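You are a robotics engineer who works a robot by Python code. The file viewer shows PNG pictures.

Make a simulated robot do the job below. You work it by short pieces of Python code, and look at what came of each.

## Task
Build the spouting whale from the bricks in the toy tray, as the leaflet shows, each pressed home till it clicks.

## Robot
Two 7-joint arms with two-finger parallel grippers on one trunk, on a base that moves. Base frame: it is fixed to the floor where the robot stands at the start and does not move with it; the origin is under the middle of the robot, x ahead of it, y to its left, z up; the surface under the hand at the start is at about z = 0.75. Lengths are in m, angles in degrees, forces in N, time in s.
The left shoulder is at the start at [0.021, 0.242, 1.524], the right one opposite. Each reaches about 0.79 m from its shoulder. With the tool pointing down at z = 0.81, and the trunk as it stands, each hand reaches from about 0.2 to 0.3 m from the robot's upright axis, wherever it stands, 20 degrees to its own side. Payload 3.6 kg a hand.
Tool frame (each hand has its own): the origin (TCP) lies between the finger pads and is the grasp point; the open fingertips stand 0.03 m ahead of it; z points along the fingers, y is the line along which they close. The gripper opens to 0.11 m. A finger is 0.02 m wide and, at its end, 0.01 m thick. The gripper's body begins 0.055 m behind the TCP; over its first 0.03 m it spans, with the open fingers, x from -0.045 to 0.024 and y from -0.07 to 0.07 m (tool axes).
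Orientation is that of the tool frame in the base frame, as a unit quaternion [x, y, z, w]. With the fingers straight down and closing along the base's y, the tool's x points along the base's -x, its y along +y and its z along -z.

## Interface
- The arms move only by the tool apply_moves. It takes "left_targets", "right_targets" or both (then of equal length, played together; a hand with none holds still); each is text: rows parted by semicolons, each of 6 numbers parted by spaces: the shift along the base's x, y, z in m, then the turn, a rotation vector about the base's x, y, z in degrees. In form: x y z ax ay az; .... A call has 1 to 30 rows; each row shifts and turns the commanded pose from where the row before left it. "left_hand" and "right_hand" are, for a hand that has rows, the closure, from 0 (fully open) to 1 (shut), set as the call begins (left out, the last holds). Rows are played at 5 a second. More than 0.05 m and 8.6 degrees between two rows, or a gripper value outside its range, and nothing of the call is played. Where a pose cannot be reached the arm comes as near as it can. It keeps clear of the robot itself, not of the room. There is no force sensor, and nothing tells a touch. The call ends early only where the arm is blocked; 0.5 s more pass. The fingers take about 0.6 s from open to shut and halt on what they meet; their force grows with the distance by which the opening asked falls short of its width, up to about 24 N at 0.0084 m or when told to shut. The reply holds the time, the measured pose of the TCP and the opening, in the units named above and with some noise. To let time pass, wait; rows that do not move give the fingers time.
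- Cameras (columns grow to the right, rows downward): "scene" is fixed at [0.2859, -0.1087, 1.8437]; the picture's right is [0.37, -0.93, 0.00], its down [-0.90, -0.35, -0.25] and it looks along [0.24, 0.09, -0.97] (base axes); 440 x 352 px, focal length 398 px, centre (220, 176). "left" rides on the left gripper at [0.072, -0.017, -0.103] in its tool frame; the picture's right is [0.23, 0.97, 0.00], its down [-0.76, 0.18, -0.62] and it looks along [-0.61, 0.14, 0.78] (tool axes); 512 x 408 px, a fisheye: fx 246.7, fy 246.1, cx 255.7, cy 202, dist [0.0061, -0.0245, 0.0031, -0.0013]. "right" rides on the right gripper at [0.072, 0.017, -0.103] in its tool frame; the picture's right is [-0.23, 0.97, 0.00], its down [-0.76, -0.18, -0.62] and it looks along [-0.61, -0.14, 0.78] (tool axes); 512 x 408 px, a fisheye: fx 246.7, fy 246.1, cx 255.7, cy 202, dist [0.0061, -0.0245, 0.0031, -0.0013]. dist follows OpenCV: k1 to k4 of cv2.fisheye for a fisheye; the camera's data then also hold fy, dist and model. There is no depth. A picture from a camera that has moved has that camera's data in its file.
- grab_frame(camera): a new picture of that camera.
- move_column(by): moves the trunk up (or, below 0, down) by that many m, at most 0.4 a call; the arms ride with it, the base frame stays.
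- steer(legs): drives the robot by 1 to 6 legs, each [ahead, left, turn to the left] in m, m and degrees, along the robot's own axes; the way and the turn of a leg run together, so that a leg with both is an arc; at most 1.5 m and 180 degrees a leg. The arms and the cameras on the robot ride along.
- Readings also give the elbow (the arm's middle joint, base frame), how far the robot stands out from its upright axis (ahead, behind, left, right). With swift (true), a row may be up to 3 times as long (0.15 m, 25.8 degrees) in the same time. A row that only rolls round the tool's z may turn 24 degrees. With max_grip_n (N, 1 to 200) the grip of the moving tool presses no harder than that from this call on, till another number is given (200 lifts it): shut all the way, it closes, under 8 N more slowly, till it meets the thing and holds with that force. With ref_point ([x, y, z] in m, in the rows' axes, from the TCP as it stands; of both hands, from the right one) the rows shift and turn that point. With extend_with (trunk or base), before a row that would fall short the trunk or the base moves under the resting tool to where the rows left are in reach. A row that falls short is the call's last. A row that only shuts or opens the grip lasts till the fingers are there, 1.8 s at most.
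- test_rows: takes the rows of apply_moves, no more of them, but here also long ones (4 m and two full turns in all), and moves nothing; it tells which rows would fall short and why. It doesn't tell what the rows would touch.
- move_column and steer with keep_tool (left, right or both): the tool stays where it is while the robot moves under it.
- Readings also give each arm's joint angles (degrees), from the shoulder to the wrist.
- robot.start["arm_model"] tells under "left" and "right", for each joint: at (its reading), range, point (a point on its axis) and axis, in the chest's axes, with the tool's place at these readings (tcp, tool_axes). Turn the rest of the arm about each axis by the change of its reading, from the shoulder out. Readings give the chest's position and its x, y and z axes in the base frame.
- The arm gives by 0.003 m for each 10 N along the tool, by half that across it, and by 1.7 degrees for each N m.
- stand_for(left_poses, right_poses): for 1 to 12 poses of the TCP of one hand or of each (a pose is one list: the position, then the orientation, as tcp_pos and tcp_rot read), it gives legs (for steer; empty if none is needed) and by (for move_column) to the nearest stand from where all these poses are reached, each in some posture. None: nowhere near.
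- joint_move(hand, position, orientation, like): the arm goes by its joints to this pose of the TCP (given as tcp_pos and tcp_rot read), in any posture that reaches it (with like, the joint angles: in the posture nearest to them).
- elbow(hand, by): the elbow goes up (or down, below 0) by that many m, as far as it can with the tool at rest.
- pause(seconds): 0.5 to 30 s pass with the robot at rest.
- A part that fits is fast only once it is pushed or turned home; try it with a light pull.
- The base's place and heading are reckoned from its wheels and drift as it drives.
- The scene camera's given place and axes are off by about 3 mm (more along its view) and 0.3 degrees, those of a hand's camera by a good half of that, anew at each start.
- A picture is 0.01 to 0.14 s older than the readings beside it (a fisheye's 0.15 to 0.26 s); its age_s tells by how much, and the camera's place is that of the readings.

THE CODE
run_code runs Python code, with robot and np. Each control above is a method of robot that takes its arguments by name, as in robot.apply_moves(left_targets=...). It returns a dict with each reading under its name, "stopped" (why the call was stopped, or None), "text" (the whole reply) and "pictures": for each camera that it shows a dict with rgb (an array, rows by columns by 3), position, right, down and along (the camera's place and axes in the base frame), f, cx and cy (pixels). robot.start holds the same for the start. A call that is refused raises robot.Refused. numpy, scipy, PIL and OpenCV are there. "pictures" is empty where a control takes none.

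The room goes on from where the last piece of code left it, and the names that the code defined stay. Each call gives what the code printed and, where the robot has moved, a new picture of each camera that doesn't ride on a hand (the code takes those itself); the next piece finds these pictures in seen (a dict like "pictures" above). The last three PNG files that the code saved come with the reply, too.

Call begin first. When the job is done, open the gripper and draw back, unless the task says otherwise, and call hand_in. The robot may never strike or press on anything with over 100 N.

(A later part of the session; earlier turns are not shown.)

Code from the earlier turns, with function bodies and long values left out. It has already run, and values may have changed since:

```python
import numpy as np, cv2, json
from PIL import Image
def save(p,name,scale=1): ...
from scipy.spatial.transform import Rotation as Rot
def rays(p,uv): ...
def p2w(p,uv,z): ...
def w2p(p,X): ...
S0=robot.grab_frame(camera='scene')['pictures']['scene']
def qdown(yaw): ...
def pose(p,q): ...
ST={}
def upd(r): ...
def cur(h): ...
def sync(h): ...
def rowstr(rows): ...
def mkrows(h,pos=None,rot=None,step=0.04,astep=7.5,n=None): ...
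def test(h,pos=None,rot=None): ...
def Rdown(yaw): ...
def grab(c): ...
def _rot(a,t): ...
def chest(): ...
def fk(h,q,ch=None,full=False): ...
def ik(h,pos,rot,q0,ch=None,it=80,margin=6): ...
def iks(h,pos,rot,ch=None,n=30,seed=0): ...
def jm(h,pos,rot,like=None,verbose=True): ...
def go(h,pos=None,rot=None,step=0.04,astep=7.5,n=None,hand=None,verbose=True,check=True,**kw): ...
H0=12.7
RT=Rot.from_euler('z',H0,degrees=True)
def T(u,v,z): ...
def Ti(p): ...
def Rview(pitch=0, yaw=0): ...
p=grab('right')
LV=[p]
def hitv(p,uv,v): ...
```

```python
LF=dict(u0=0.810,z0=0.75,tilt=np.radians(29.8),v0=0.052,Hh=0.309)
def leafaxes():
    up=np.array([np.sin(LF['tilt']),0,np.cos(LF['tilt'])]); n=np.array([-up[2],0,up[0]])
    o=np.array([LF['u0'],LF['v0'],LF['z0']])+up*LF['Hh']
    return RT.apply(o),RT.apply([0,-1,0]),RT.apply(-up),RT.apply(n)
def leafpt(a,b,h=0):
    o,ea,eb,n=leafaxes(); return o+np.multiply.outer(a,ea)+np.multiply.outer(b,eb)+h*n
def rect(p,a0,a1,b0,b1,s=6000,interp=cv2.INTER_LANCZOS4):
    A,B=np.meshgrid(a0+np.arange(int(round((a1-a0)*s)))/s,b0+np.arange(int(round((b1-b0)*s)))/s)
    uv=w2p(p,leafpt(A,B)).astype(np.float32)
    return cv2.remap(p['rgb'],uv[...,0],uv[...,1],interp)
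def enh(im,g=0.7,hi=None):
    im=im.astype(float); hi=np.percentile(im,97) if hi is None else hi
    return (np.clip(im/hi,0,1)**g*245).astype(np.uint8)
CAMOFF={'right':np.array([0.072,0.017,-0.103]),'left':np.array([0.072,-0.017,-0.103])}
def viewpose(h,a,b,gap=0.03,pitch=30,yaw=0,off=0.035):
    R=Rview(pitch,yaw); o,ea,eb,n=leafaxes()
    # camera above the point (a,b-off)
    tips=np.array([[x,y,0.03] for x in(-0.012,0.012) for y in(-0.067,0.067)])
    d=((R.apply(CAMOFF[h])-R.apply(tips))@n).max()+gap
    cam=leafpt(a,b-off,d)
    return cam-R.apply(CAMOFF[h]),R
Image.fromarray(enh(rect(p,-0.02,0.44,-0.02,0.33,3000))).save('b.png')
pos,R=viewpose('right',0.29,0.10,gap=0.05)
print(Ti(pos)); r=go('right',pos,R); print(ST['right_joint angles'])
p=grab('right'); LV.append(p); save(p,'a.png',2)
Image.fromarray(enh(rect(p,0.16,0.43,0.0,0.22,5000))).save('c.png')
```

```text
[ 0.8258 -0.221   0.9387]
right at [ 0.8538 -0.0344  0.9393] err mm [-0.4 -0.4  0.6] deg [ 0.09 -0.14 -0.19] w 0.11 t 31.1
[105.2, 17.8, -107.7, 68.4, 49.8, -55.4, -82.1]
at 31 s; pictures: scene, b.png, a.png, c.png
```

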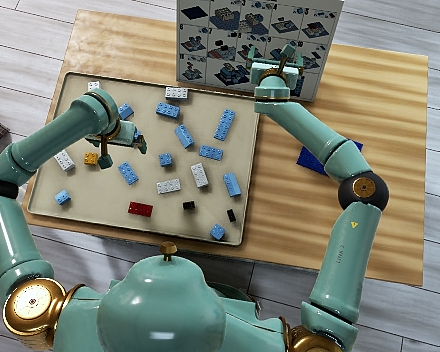

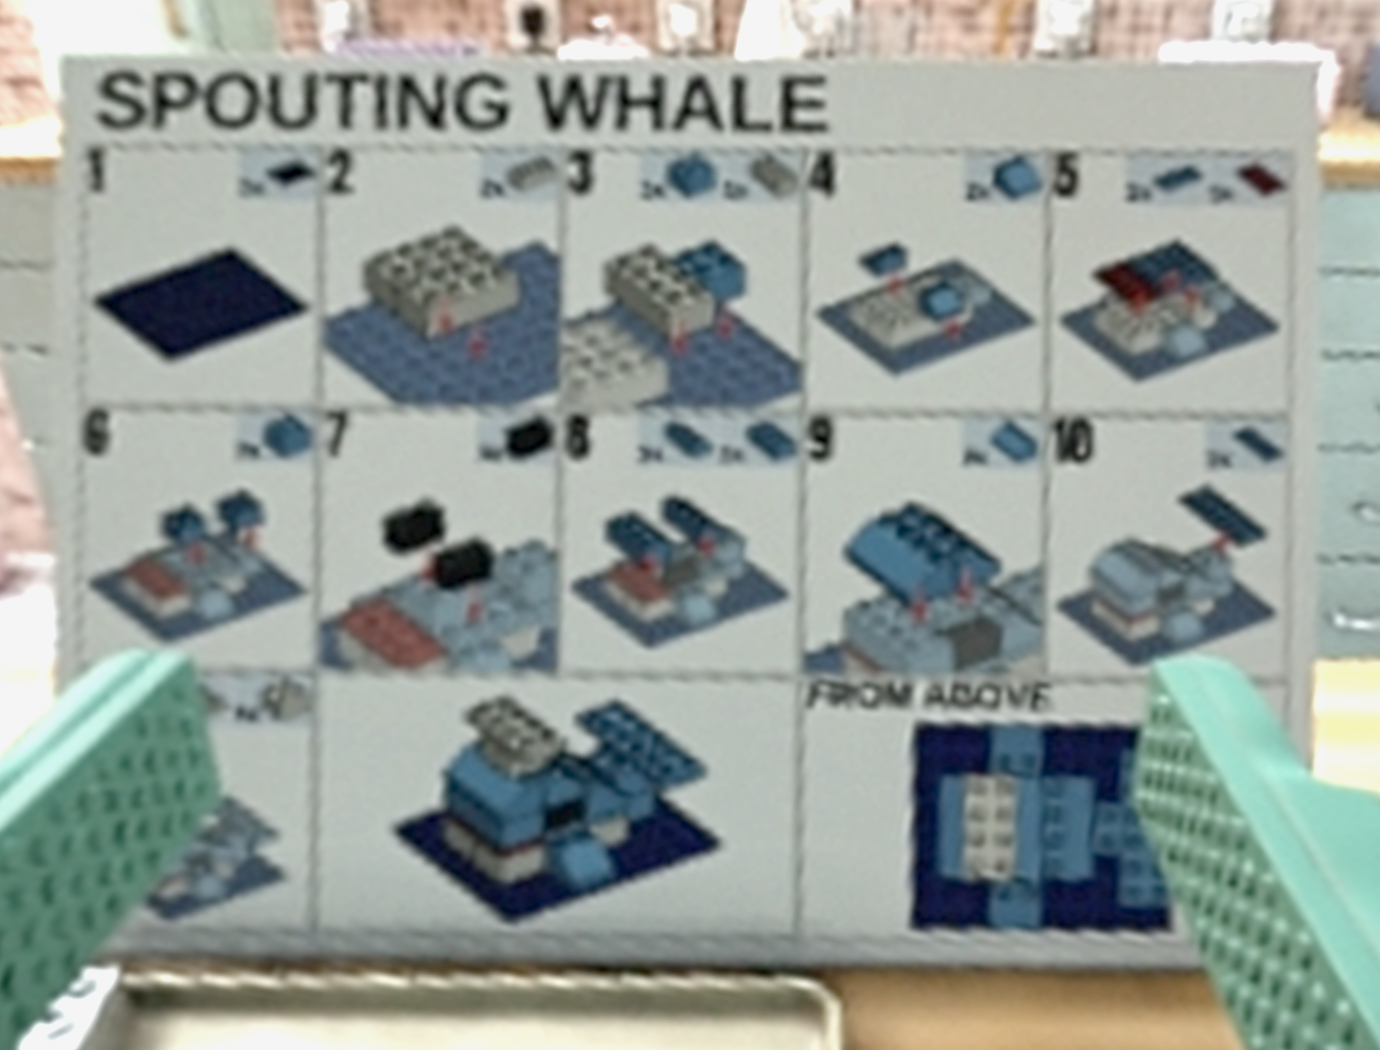

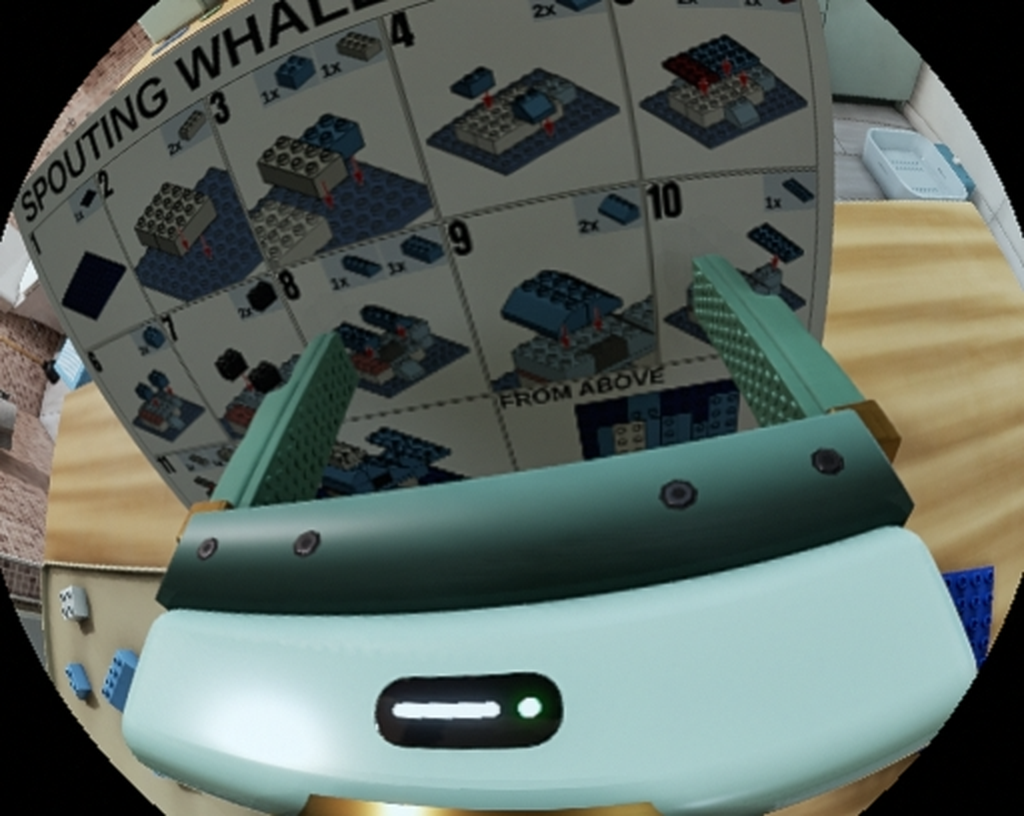

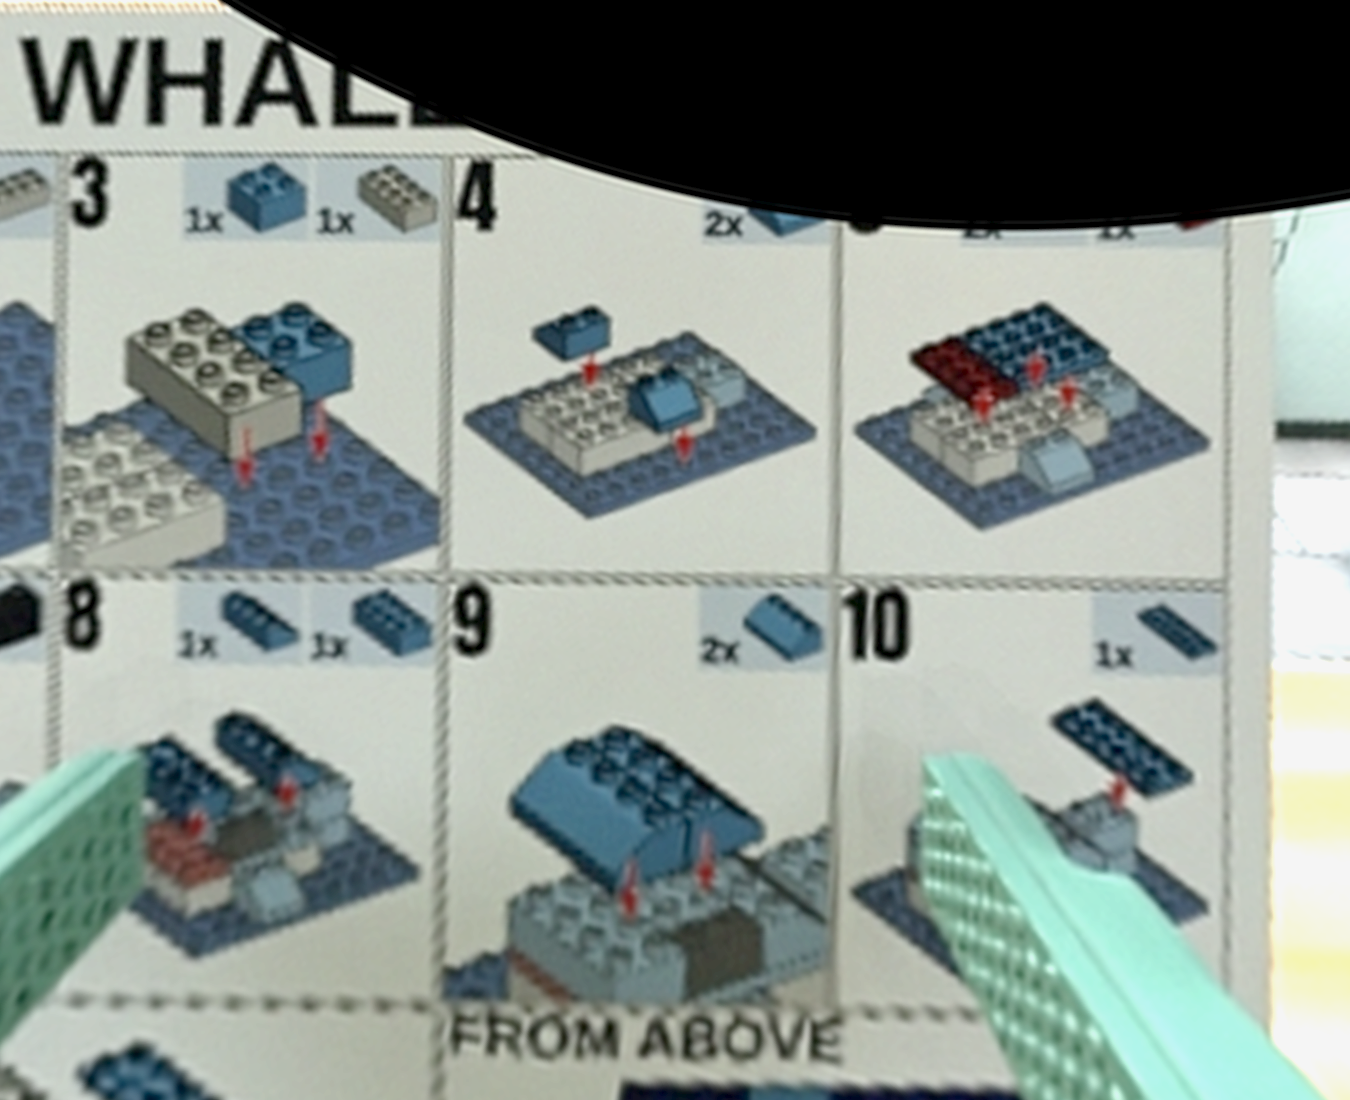

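```python
PA=[0.007,0.0875,0.168,0.2485,0.329,0.41]; PB=[0.03,0.115,0.203,0.292]
PAN={}
def stack(ps,box,s=10000):
    ims=[rect(p,*box,s=s).astype(np.float32) for p in ps]
    g0=cv2.GaussianBlur(ims[0].mean(2),(0,0),3); acc=ims[0].copy(); n=1
    for im in ims[1:]:
        W=np.eye(2,3,dtype=np.float32)
        try:
            _,W=cv2.findTransformECC(g0,cv2.GaussianBlur(im.mean(2),(0,0),3),W,cv2.MOTION_AFFINE,(3,60,1e-5),None,1)
        except Exception as e: print('ecc fail'); continue
        w=cv2.warpAffine(im,W,im.shape[1::-1],flags=cv2.INTER_LINEAR+cv2.WARP_INVERSE_MAP,borderMode=cv2.BORDER_REPLICATE)
        acc+=w*ims[0].mean()/w.mean(); n+=1
    a=acc/n
    a=a+1.2*(a-cv2.GaussianBlur(a,(0,0),s/1700))
    return np.clip(a,0,255)
def panel(h,name,box,pitch=30,off=0.055,gap=0.022,yaw=0,da=0,nf=6):
    a=(box[0]+box[1])/2+da; b=(box[2]+box[3])/2
    pos,R=viewpose(h,a,b,gap,pitch,yaw,off)
    go(h,pos,R)
    ps=[grab(h)]; o,ea,eb,n=leafaxes()
    for i in range(nf-1):
        t=i*2*np.pi/(nf-1)
        go(h,pos+0.003*(np.cos(t)*ea+np.sin(t)*eb),verbose=False); ps.append(grab(h))
    PAN[name]=(ps,box)
    im=enh(stack(ps,box),0.6); Image.fromarray(im).save('pan_%s.png'%name); return im
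def pbox(i,j,m=0.002): return (PA[i]-m,PA[i+1]+m,PB[j]-m,PB[j+1]+m)
panel('right','4',pbox(3,0)); panel('right','5',pbox(4,0)); panel('right','3',pbox(2,0));
```

```text
right at [ 0.8993 -0.0226  0.9651] err mm [-1.4 -0.3 -0.9] deg [-0.08  0.   -0.15] w 0.11 t 31.8
right at [ 0.9185 -0.1004  0.9656] err mm [ 0.1  0.7 -0.4] deg [ 0.11 -0.13  0.22] w 0.11 t 35.4
right at [0.8825 0.0564 0.9661] err mm [-0.5  0.2  0.1] deg [ 0.02 -0.05 -0.09] w 0.11 t 39.4
at 42 s; pictures: scene, pan_4.png, pan_5.png, pan_3.png
```

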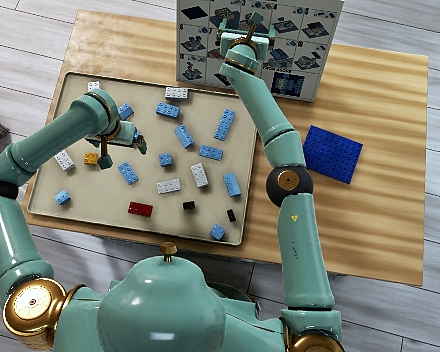

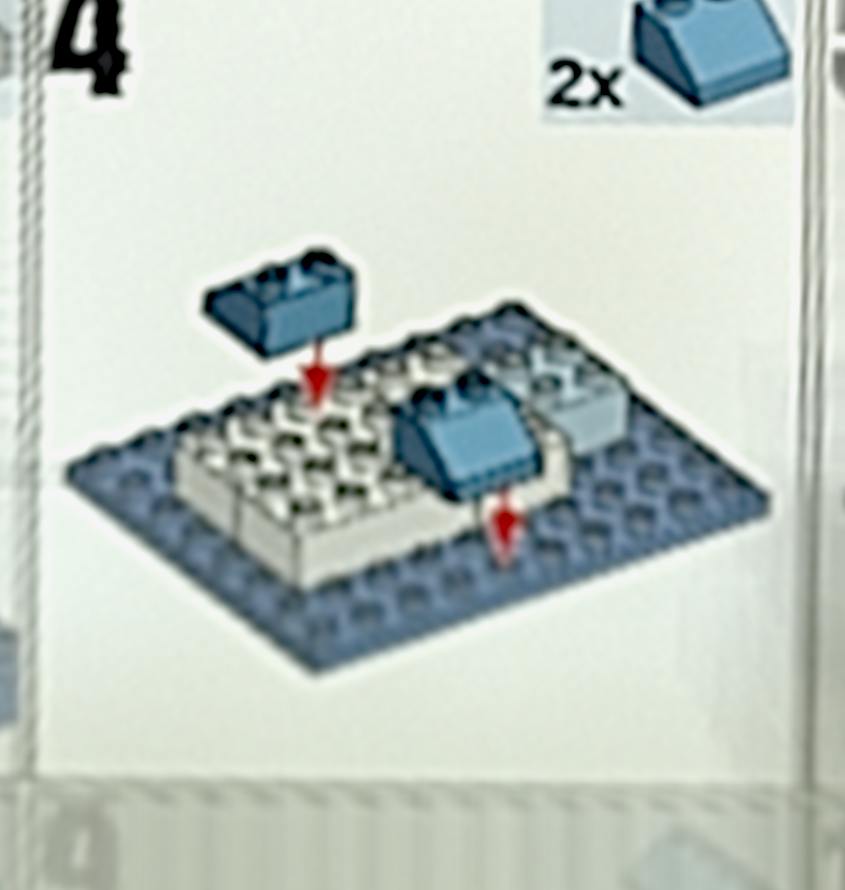

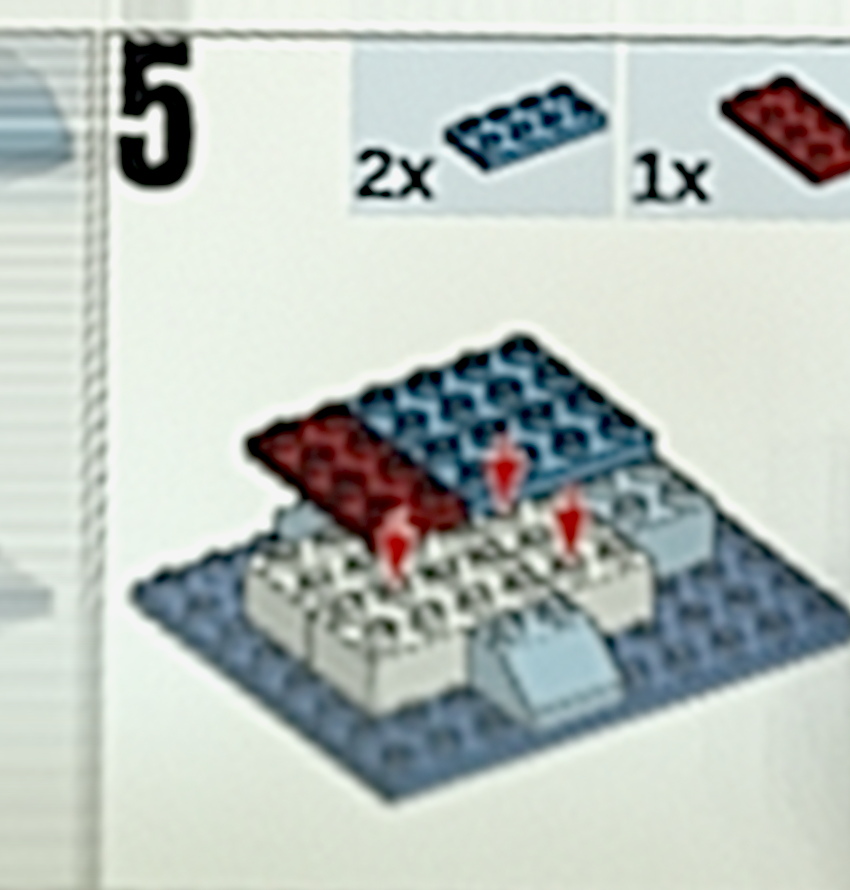

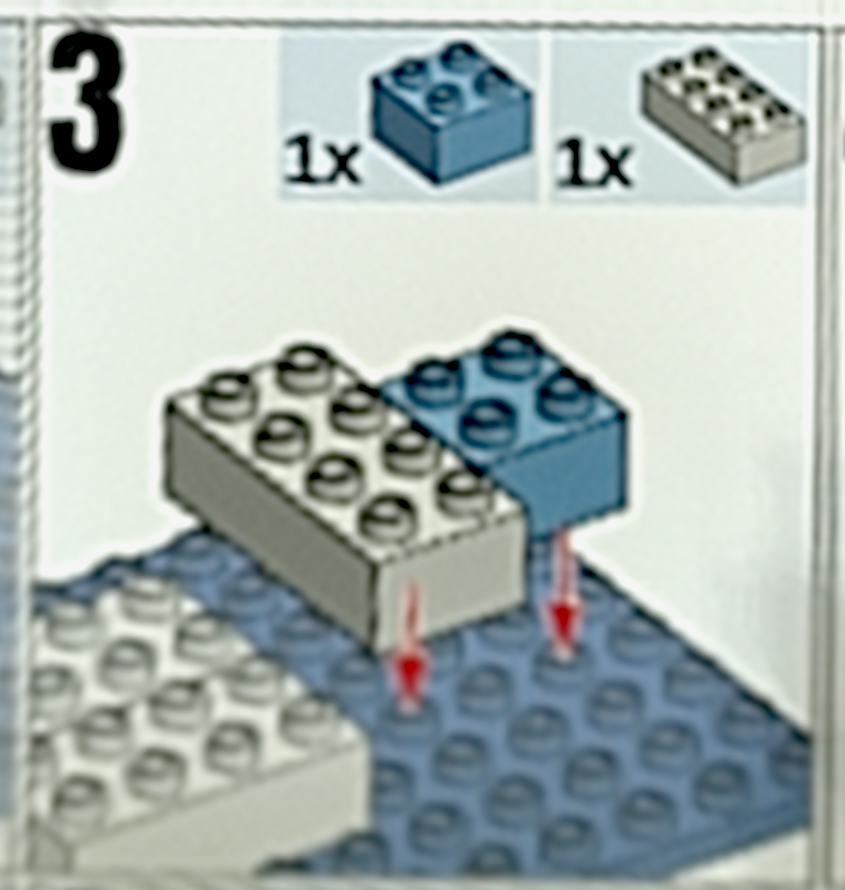

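```python
def look(h,wait=0.5):
    upd(robot.pause(seconds=wait)); return grab(h)
def panel(h,name,box,pitch=30,off=0.055,gap=0.022,yaw=0,da=0,nf=5):
    a=(box[0]+box[1])/2+da; b=(box[2]+box[3])/2
    pos,R=viewpose(h,a,b,gap,pitch,yaw,off)
    go(h,pos,R)
    ps=[look(h)]; o,ea,eb,n=leafaxes()
    for i in range(nf-1):
        t=i*2*np.pi/(nf-1)
        go(h,pos+0.003*(np.cos(t)*ea+np.sin(t)*eb),verbose=False); ps.append(look(h))
    PAN[name]=(ps,box)
    im=enh(stack(ps,box),0.6); Image.fromarray(im).save('pan_%s.png'%name); return im
panel('right','8',pbox(2,1)); panel('right','9',pbox(3,1)); panel('right','10',pbox(4,1));
```

```text
right at [0.8406 0.0441 0.892 ] err mm [-0.4 -2.7  1. ] deg [ 0.01  0.01 -0.1 ] w 0.11 t 43.0
right at [ 0.8591 -0.0307  0.8918] err mm [0.4 1.  0.8] deg [-0.03 -0.15  0.01] w 0.11 t 48.7
right at [ 0.8779 -0.1103  0.8923] err mm [1.4 0.2 1.3] deg [-0.    0.01  0.16] w 0.11 t 54.3
at 59 s; pictures: scene, pan_8.png, pan_9.png, pan_10.png
```

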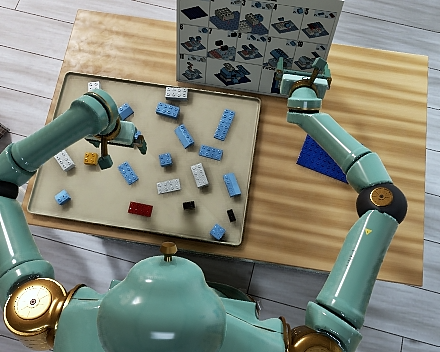

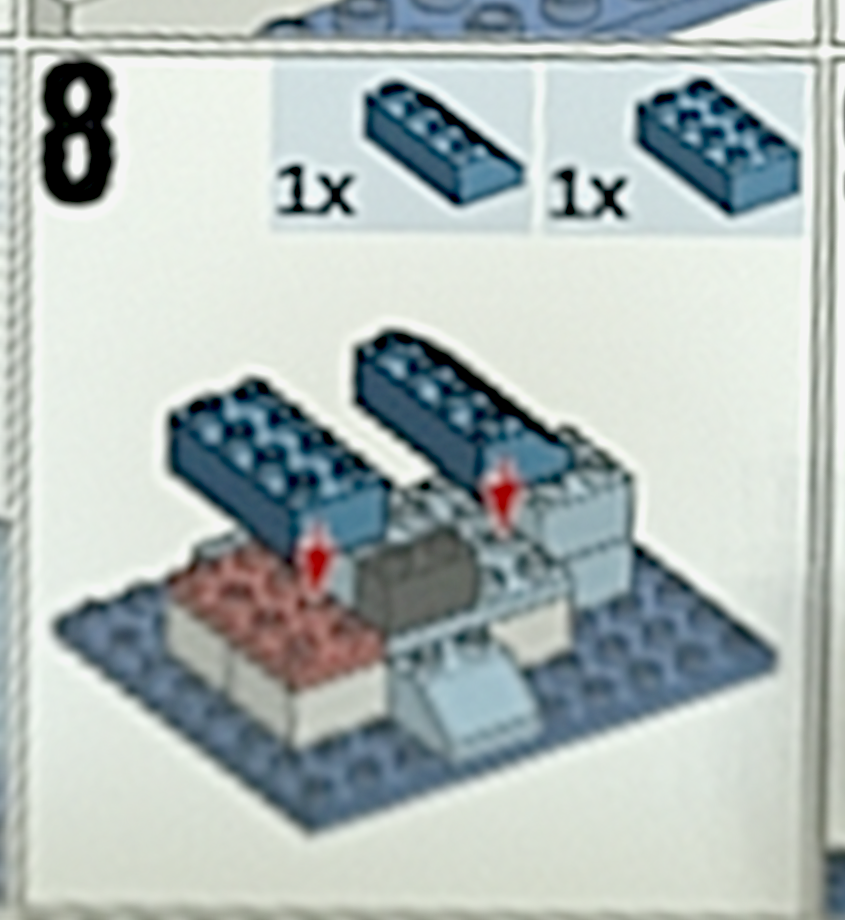

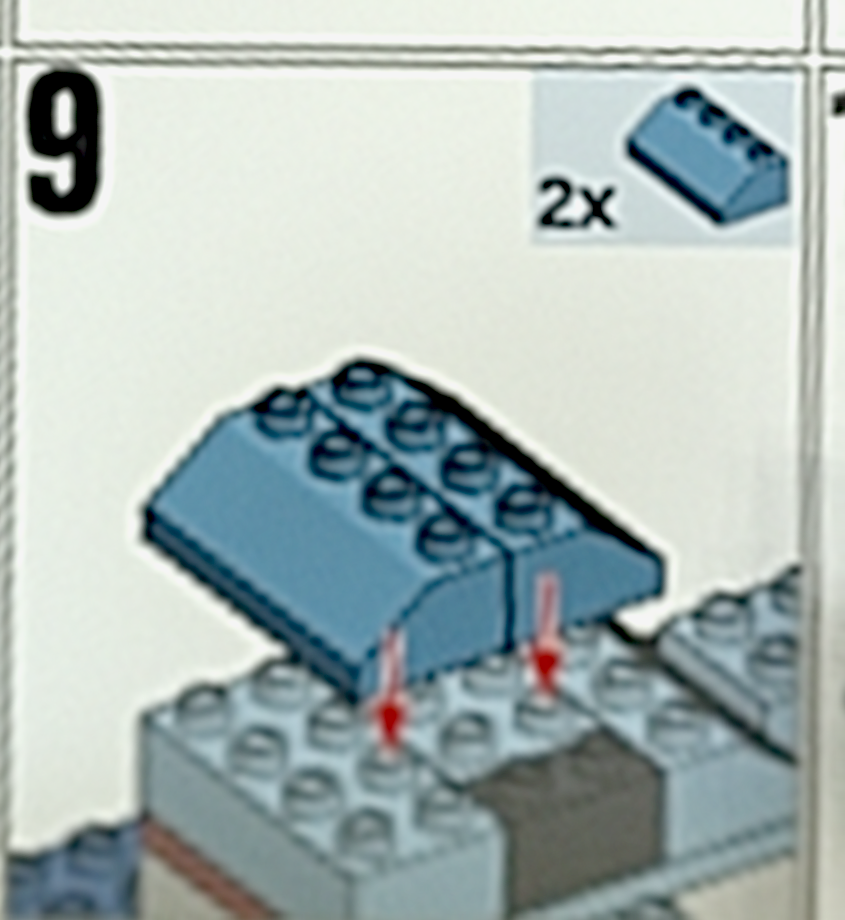

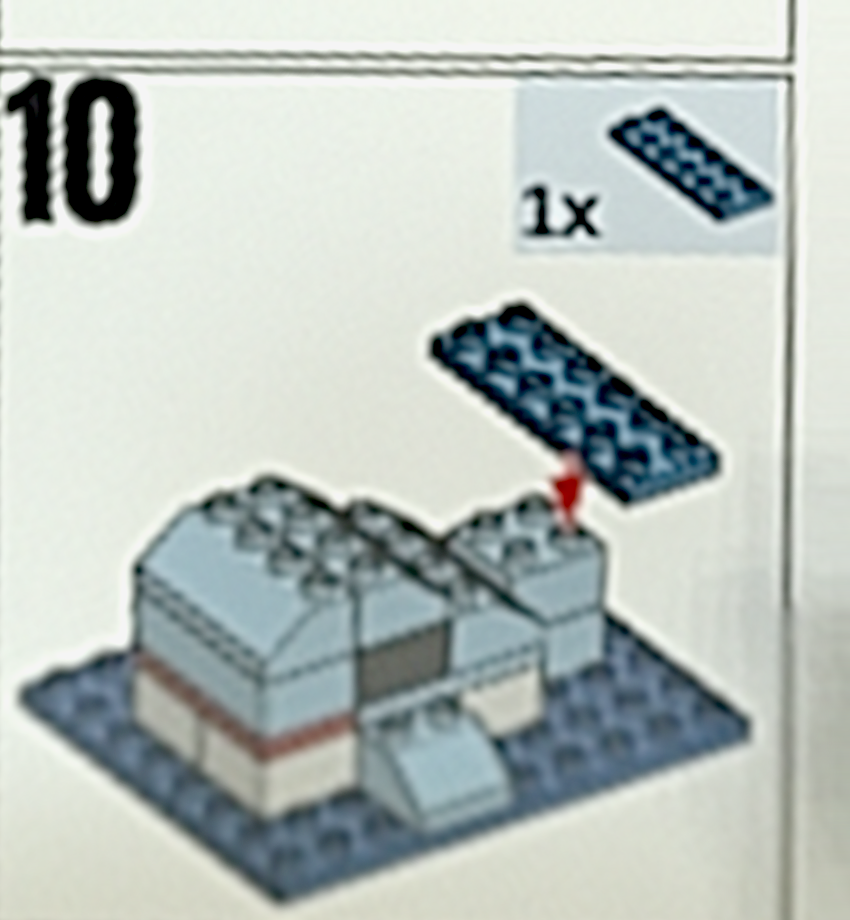

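```python
for box in [(0.27,0.39,0.20,0.295),(0.10,0.23,0.20,0.295)]:
    pos,R=viewpose('right',(box[0]+box[1])/2,(box[2]+box[3])/2,0.025,42,0,0.075)
    print(Ti(pos),Ti(pos+R.apply([-0.012,0,0.03])),Ti(pos+R.apply([-0.045,0,-0.055])),test('right',pos,R))
panel('right','top',(0.27,0.39,0.20,0.295),pitch=42,off=0.075,gap=0.025);
panel('right','fin',(0.10,0.23,0.20,0.295),pitch=42,off=0.075,gap=0.025);
```

```text
[ 0.7827 -0.261   0.8168] [ 0.797  -0.261   0.7878] [ 0.7117 -0.261   0.8201] every row is in reach
[ 0.7827 -0.096   0.8168] [ 0.797  -0.096   0.7878] [ 0.7117 -0.096   0.8201] every row is in reach
right at [ 0.8181 -0.0816  0.8174] err mm [-2.8  0.9  0.6] deg [ 0.12 -0.11  0.05] w 0.11 t 60.0
right at [0.785  0.0787 0.8157] err mm [ 0.3  0.3 -1.1] deg [ 0.05  0.03 -0.11] w 0.11 t 66.2
at 71 s; pictures: scene, pan_top.png, pan_fin.png
```

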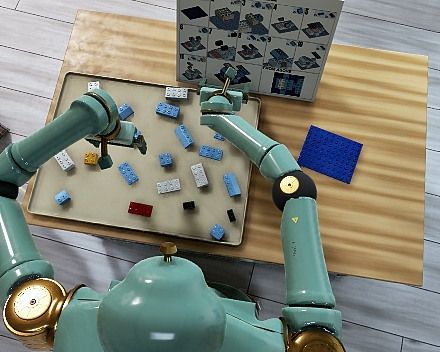

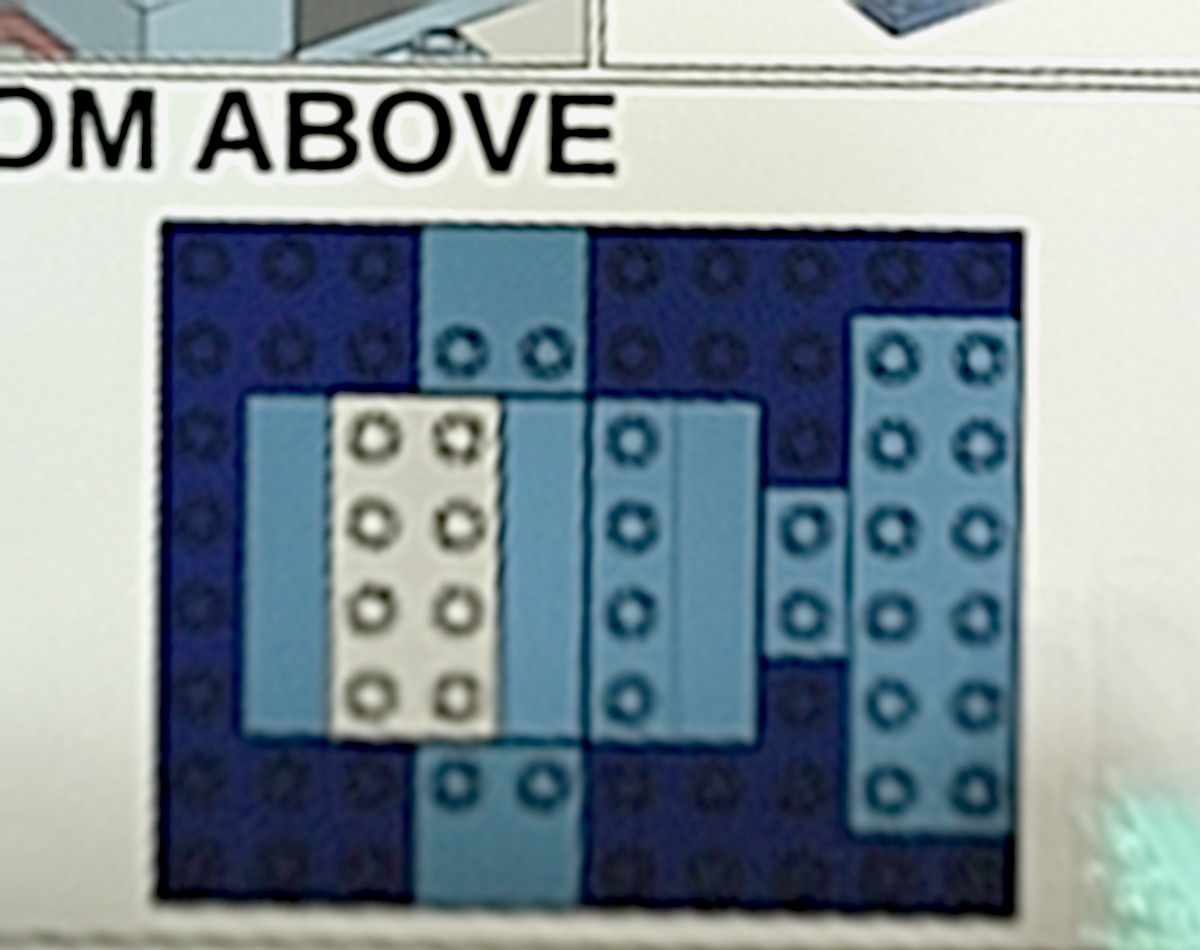

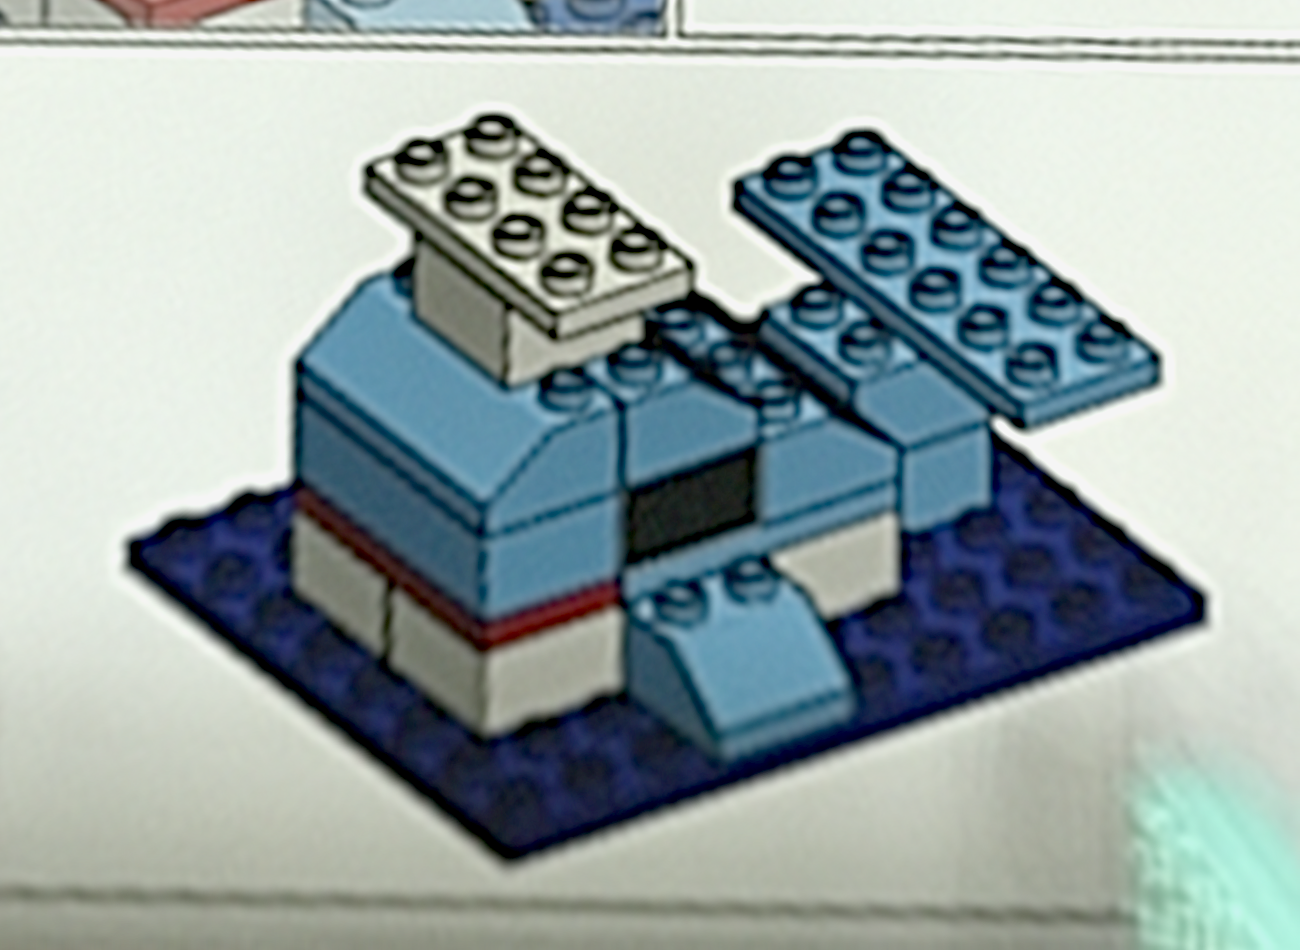

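```python
pos,R=viewpose('right',0.16,0.16,0.04,30,0,0.055); go('right',pos,R)
panel('right','7',pbox(1,1));
for nm,box,kw in [('6',pbox(0,1),dict(pitch=30,yaw=15,off=0.055,da=0.03)),('11',pbox(0,2),dict(pitch=42,yaw=15,off=0.095,da=0.03)),('2',pbox(1,0),dict(pitch=30,yaw=15,off=0.055,da=0.03))]:
    pos,R=viewpose('right',(box[0]+box[1])/2+kw['da'],(box[2]+box[3])/2,0.022,kw['pitch'],kw['yaw'],kw['off'])
    print(nm,Ti(pos),Ti(pos+R.apply([-0.012,0,0.03])),Ti(pos+R.apply([-0.045,0,-0.055])),test('right',pos,R))
panel('right','6',pbox(0,1),yaw=15,da=0.03);
```

```text
right at [0.8146 0.0909 0.8988] err mm [-0.1  0.6 -0.2] deg [ 0.    0.11 -0.09] w 0.11 t 71.9
right at [0.823  0.1266 0.893 ] err mm [-0.4  1.3  2. ] deg [0.06 0.02 0.06] w 0.11 t 73.1
6 [0.8168 0.0049 0.8954] [0.8361 0.0101 0.87  ] [ 0.749  -0.0132  0.884 ] every row is in reach
11 [ 0.7816 -0.0015  0.8373] [0.7954 0.0022 0.8083] [ 0.7131 -0.0199  0.8407] every row is in reach
2 [ 0.8597 -0.0756  0.9705] [ 0.879  -0.0704  0.9451] [ 0.792  -0.0937  0.959 ] every row is in reach
right at [0.7968 0.1831 0.8977] err mm [ 1.1 -1.3  2.3] deg [-0.27 -0.01  0.07] w 0.11 t 79.9
at 85 s; pictures: scene, pan_7.png, pan_6.png
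```

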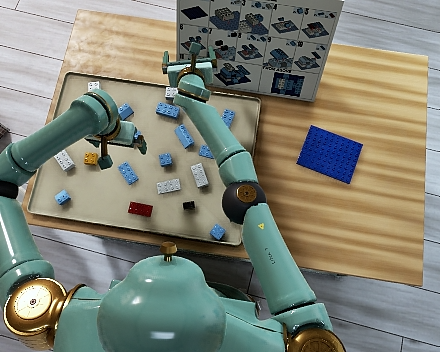

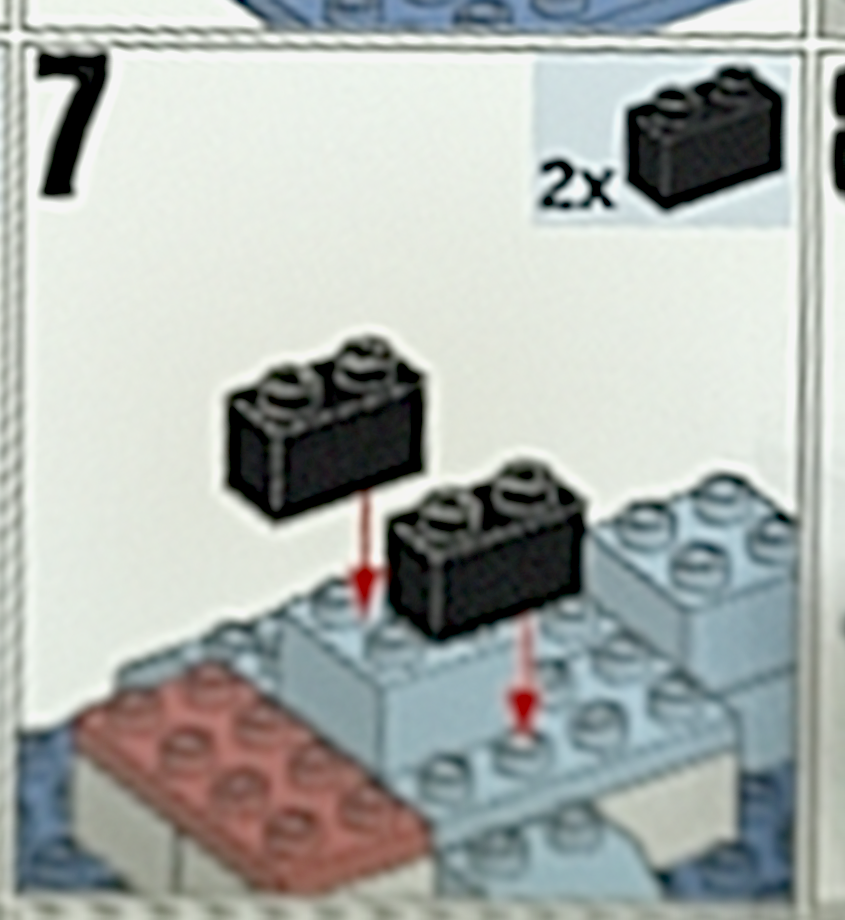

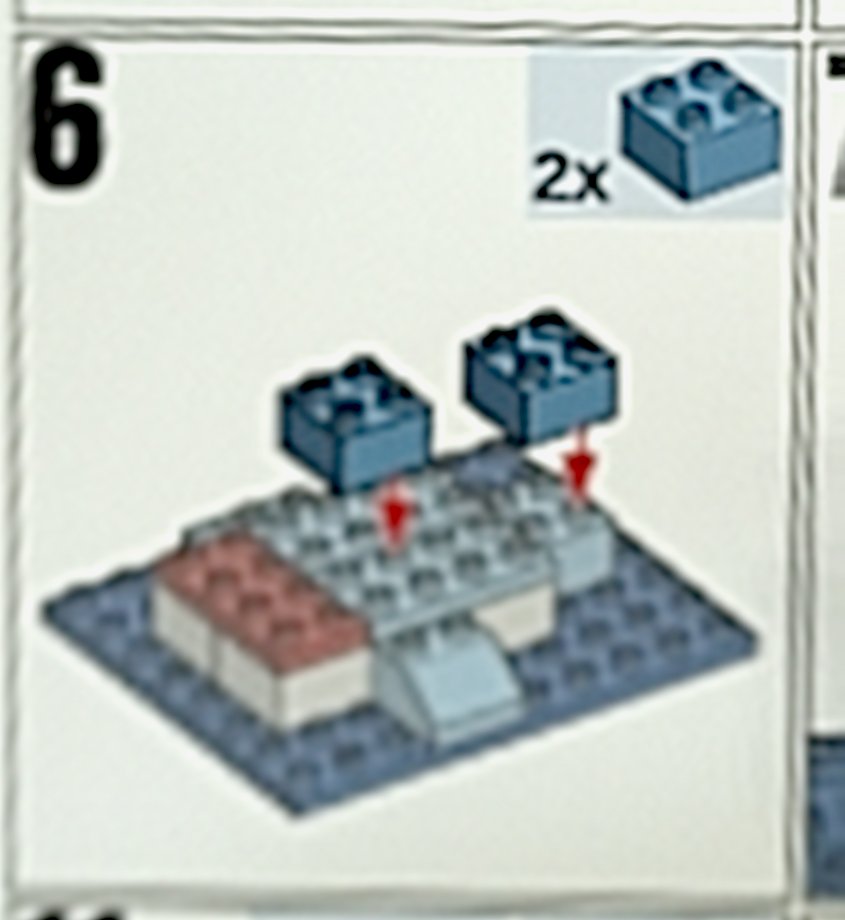

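```python
panel('right','11',pbox(0,2),pitch=42,yaw=15,off=0.095,da=0.03);
pos,R=viewpose('right',0.14,0.12,0.04,30,15,0.055); go('right',pos,R)
panel('right','2',pbox(1,0),yaw=15,da=0.03);
pos,R=viewpose('right',0.25,0.12,0.15,30,0,0.055); go('right',pos,R); print(ST['right_joint angles'])
```

```text
right at [0.7624 0.1705 0.8377] err mm [-0.4  0.1  0.4] deg [-0.05 -0.02  0.01] w 0.11 t 86.2
right at [0.8153 0.124  0.94  ] err mm [2.2 0.  1.8] deg [-0.23  0.26  0.13] w 0.11 t 92.0
right at [0.8565 0.1154 0.9716] err mm [1.2 0.1 1.1] deg [-0.02  0.05  0.09] w 0.11 t 92.8
right at [ 0.7619 -0.0139  0.9895] err mm [1.1 0.2 1.1] deg [ 0.29 -0.02  0.59] w 0.11 t 98.8
[96.5, 23.5, -83.8, 93.2, 52.3, -87.6, -78.6]
at 99 s; pictures: scene, pan_11.png, pan_2.png
```

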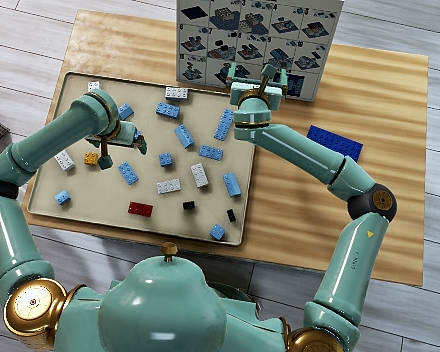

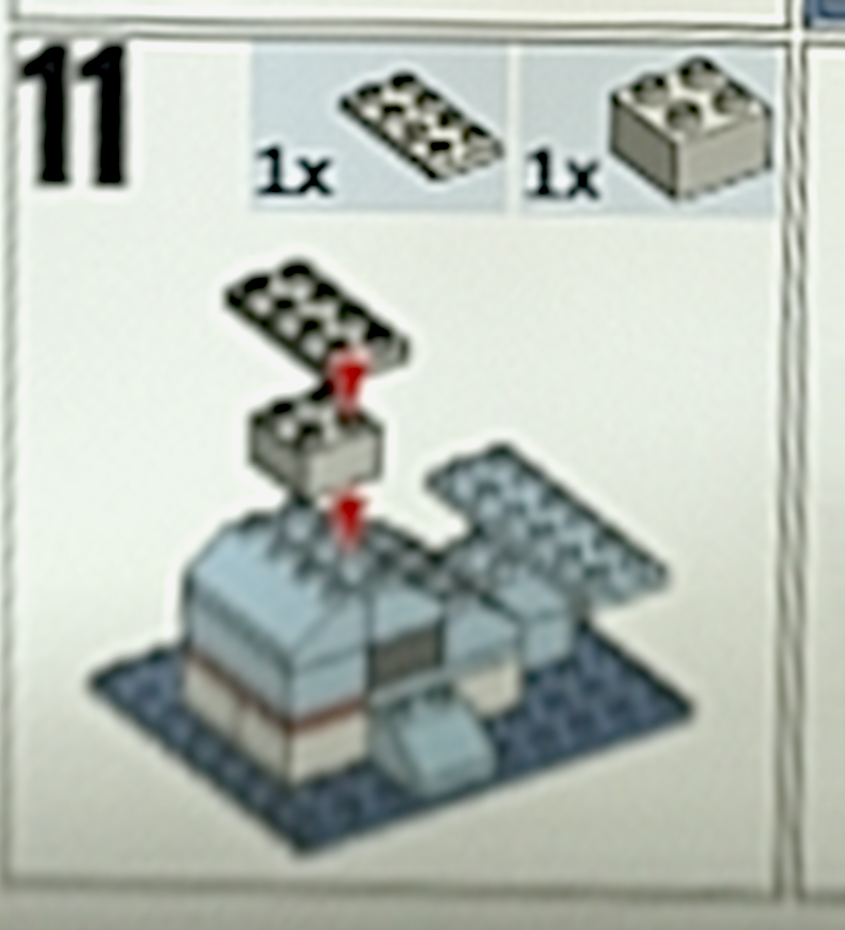

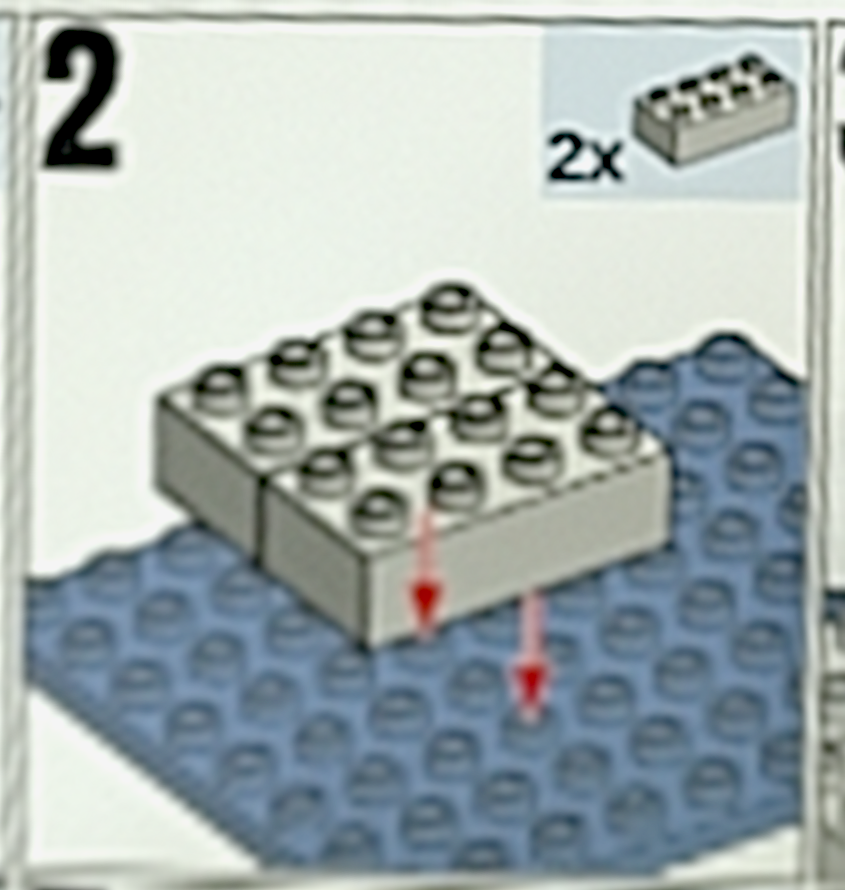

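```python
r=go('right',T(0.62,-0.33,1.0),Rview(40))
for m,q,el in iks('right',[0.70,-0.27,0.9],Rdown(0),n=40)[:15]: print(round(m),np.round(q),Ti(el))
```

```text
right at [ 0.6807 -0.1845  1.0009] err mm [3.3 1.1 0.9] deg [-0.14  0.26  0.04] w 0.11 t 100.4
14 [ 125.   45. -127.   86.  -97.   85. -158.] [ 0.3782 -0.546   1.1739]
12 [  71.   39.  -39.   86.  124. -152.  106.] [ 0.3771 -0.5259  0.984 ]
9 [ 132.   40. -138.   86.  137.  -77.   65.] [ 0.3812 -0.5308  1.2002]
6 [ 101.   50.  -89.   86. -126.  109. -166.] [ 0.3737 -0.5635  1.0937]
6 [ 101.   50.  -89.   86. -126.  109. -166.] [ 0.3737 -0.5635  1.0937]
6 [ -47.  141.   39.   86.  -83.   75. -158.] [ 0.3821 -0.5259  1.2071]
6 [-47. 141.  39.  86. 139. -75.  63.] [ 0.3821 -0.5259  1.2071]
6 [  69.   37.  -36.   86.  127. -158.  109.] [ 0.3779 -0.5193  0.9758]
6 [-60. 133.  62.  86. 129. -91.  74.] [ 0.3765 -0.554   1.1539]
6 [-47. 141.  39.  86. 139. -75.  63.] [ 0.3821 -0.5259  1.207 ]
6 [-47. 141.  39.  86. 139. -75.  63.] [ 0.382  -0.5259  1.2072]
at 100 s; pictures: scene
```

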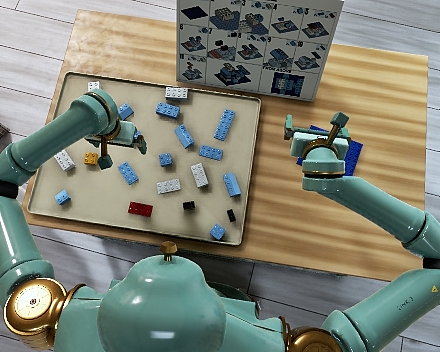

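```python
r=go('right',[0.70,-0.27,0.92],Rdown(192.7)); print(ST['right_joint angles'])
r=go('right',None,Rdown(100)); print(ST['right_joint angles'])
r=go('right',[0.73,-0.274,0.85],Rdown(0)); print(ST['right_joint angles'])
for i in range(8):
    upd(robot.pause(seconds=0.5)); print(ST['time'],ST['right_tcp_pos'],ST['right_tcp_rot'],ST['chest position'])
p=grab('right'); print(p['position'],p['right']); save(p,'a.png',2.5)
```

```text
right at [ 0.7009 -0.2703  0.9199] err mm [ 0.9 -0.3 -0.1] deg [ 0.01 -0.11  0.04] w 0.11 t 102.3
[102.3, 49.9, -86.5, 86.2, 126.3, -113.1, -106.7]
right at [ 0.7007 -0.2704  0.9218] err mm [ 0.7 -0.4  1.8] deg [0.24 0.1  0.07] w 0.11 t 105.2
[113.7, 49.3, -103.3, 86.0, 129.1, -102.5, -19.7]
right at [ 0.7302 -0.2751  0.8512] err mm [ 0.2 -1.1  1.2] deg [0.11 0.34 0.  ] w 0.11 t 108.3
[113.8, 41.9, -119.9, 74.7, 128.5, -83.6, 64.9]
108.8 [0.7301, -0.275, 0.8514] [-0.003, 1.0, 0.001, -0.002] [0.1504, -0.0707, 1.1053]
109.3 [0.7301, -0.2751, 0.8514] [-0.003, 1.0, 0.001, -0.002] [0.1504, -0.0708, 1.1053]
109.8 [0.7301, -0.2751, 0.8514] [-0.003, 1.0, 0.001, -0.002] [0.1504, -0.0708, 1.1053]
110.3 [0.7301, -0.2751, 0.8514] [-0.003, 1.0, 0.001, -0.002] [0.1504, -0.0708, 1.1053]
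110.9 [0.7301, -0.275, 0.8514] [-0.003, 1.0, 0.001, -0.002] [0.1504, -0.0708, 1.1053]
111.4 [0.7301, -0.2751, 0.8514] [-0.003, 1.0, 0.001, -0.002] [0.1504, -0.0708, 1.1053]
111.9 [0.7301, -0.275, 0.8514] [-0.003, 1.0, 0.001, -0.002] [0.1504, -0.0708, 1.1053]
112.4 [0.7301, -0.275, 0.8514] [-0.003, 1.0, 0.001, -0.002] [0.1504, -0.0708, 1.1053]
[ 0.6577 -0.2584  0.953 ] [0.2227 0.9749 0.0005]
at 112 s; pictures: scene, a.png
```

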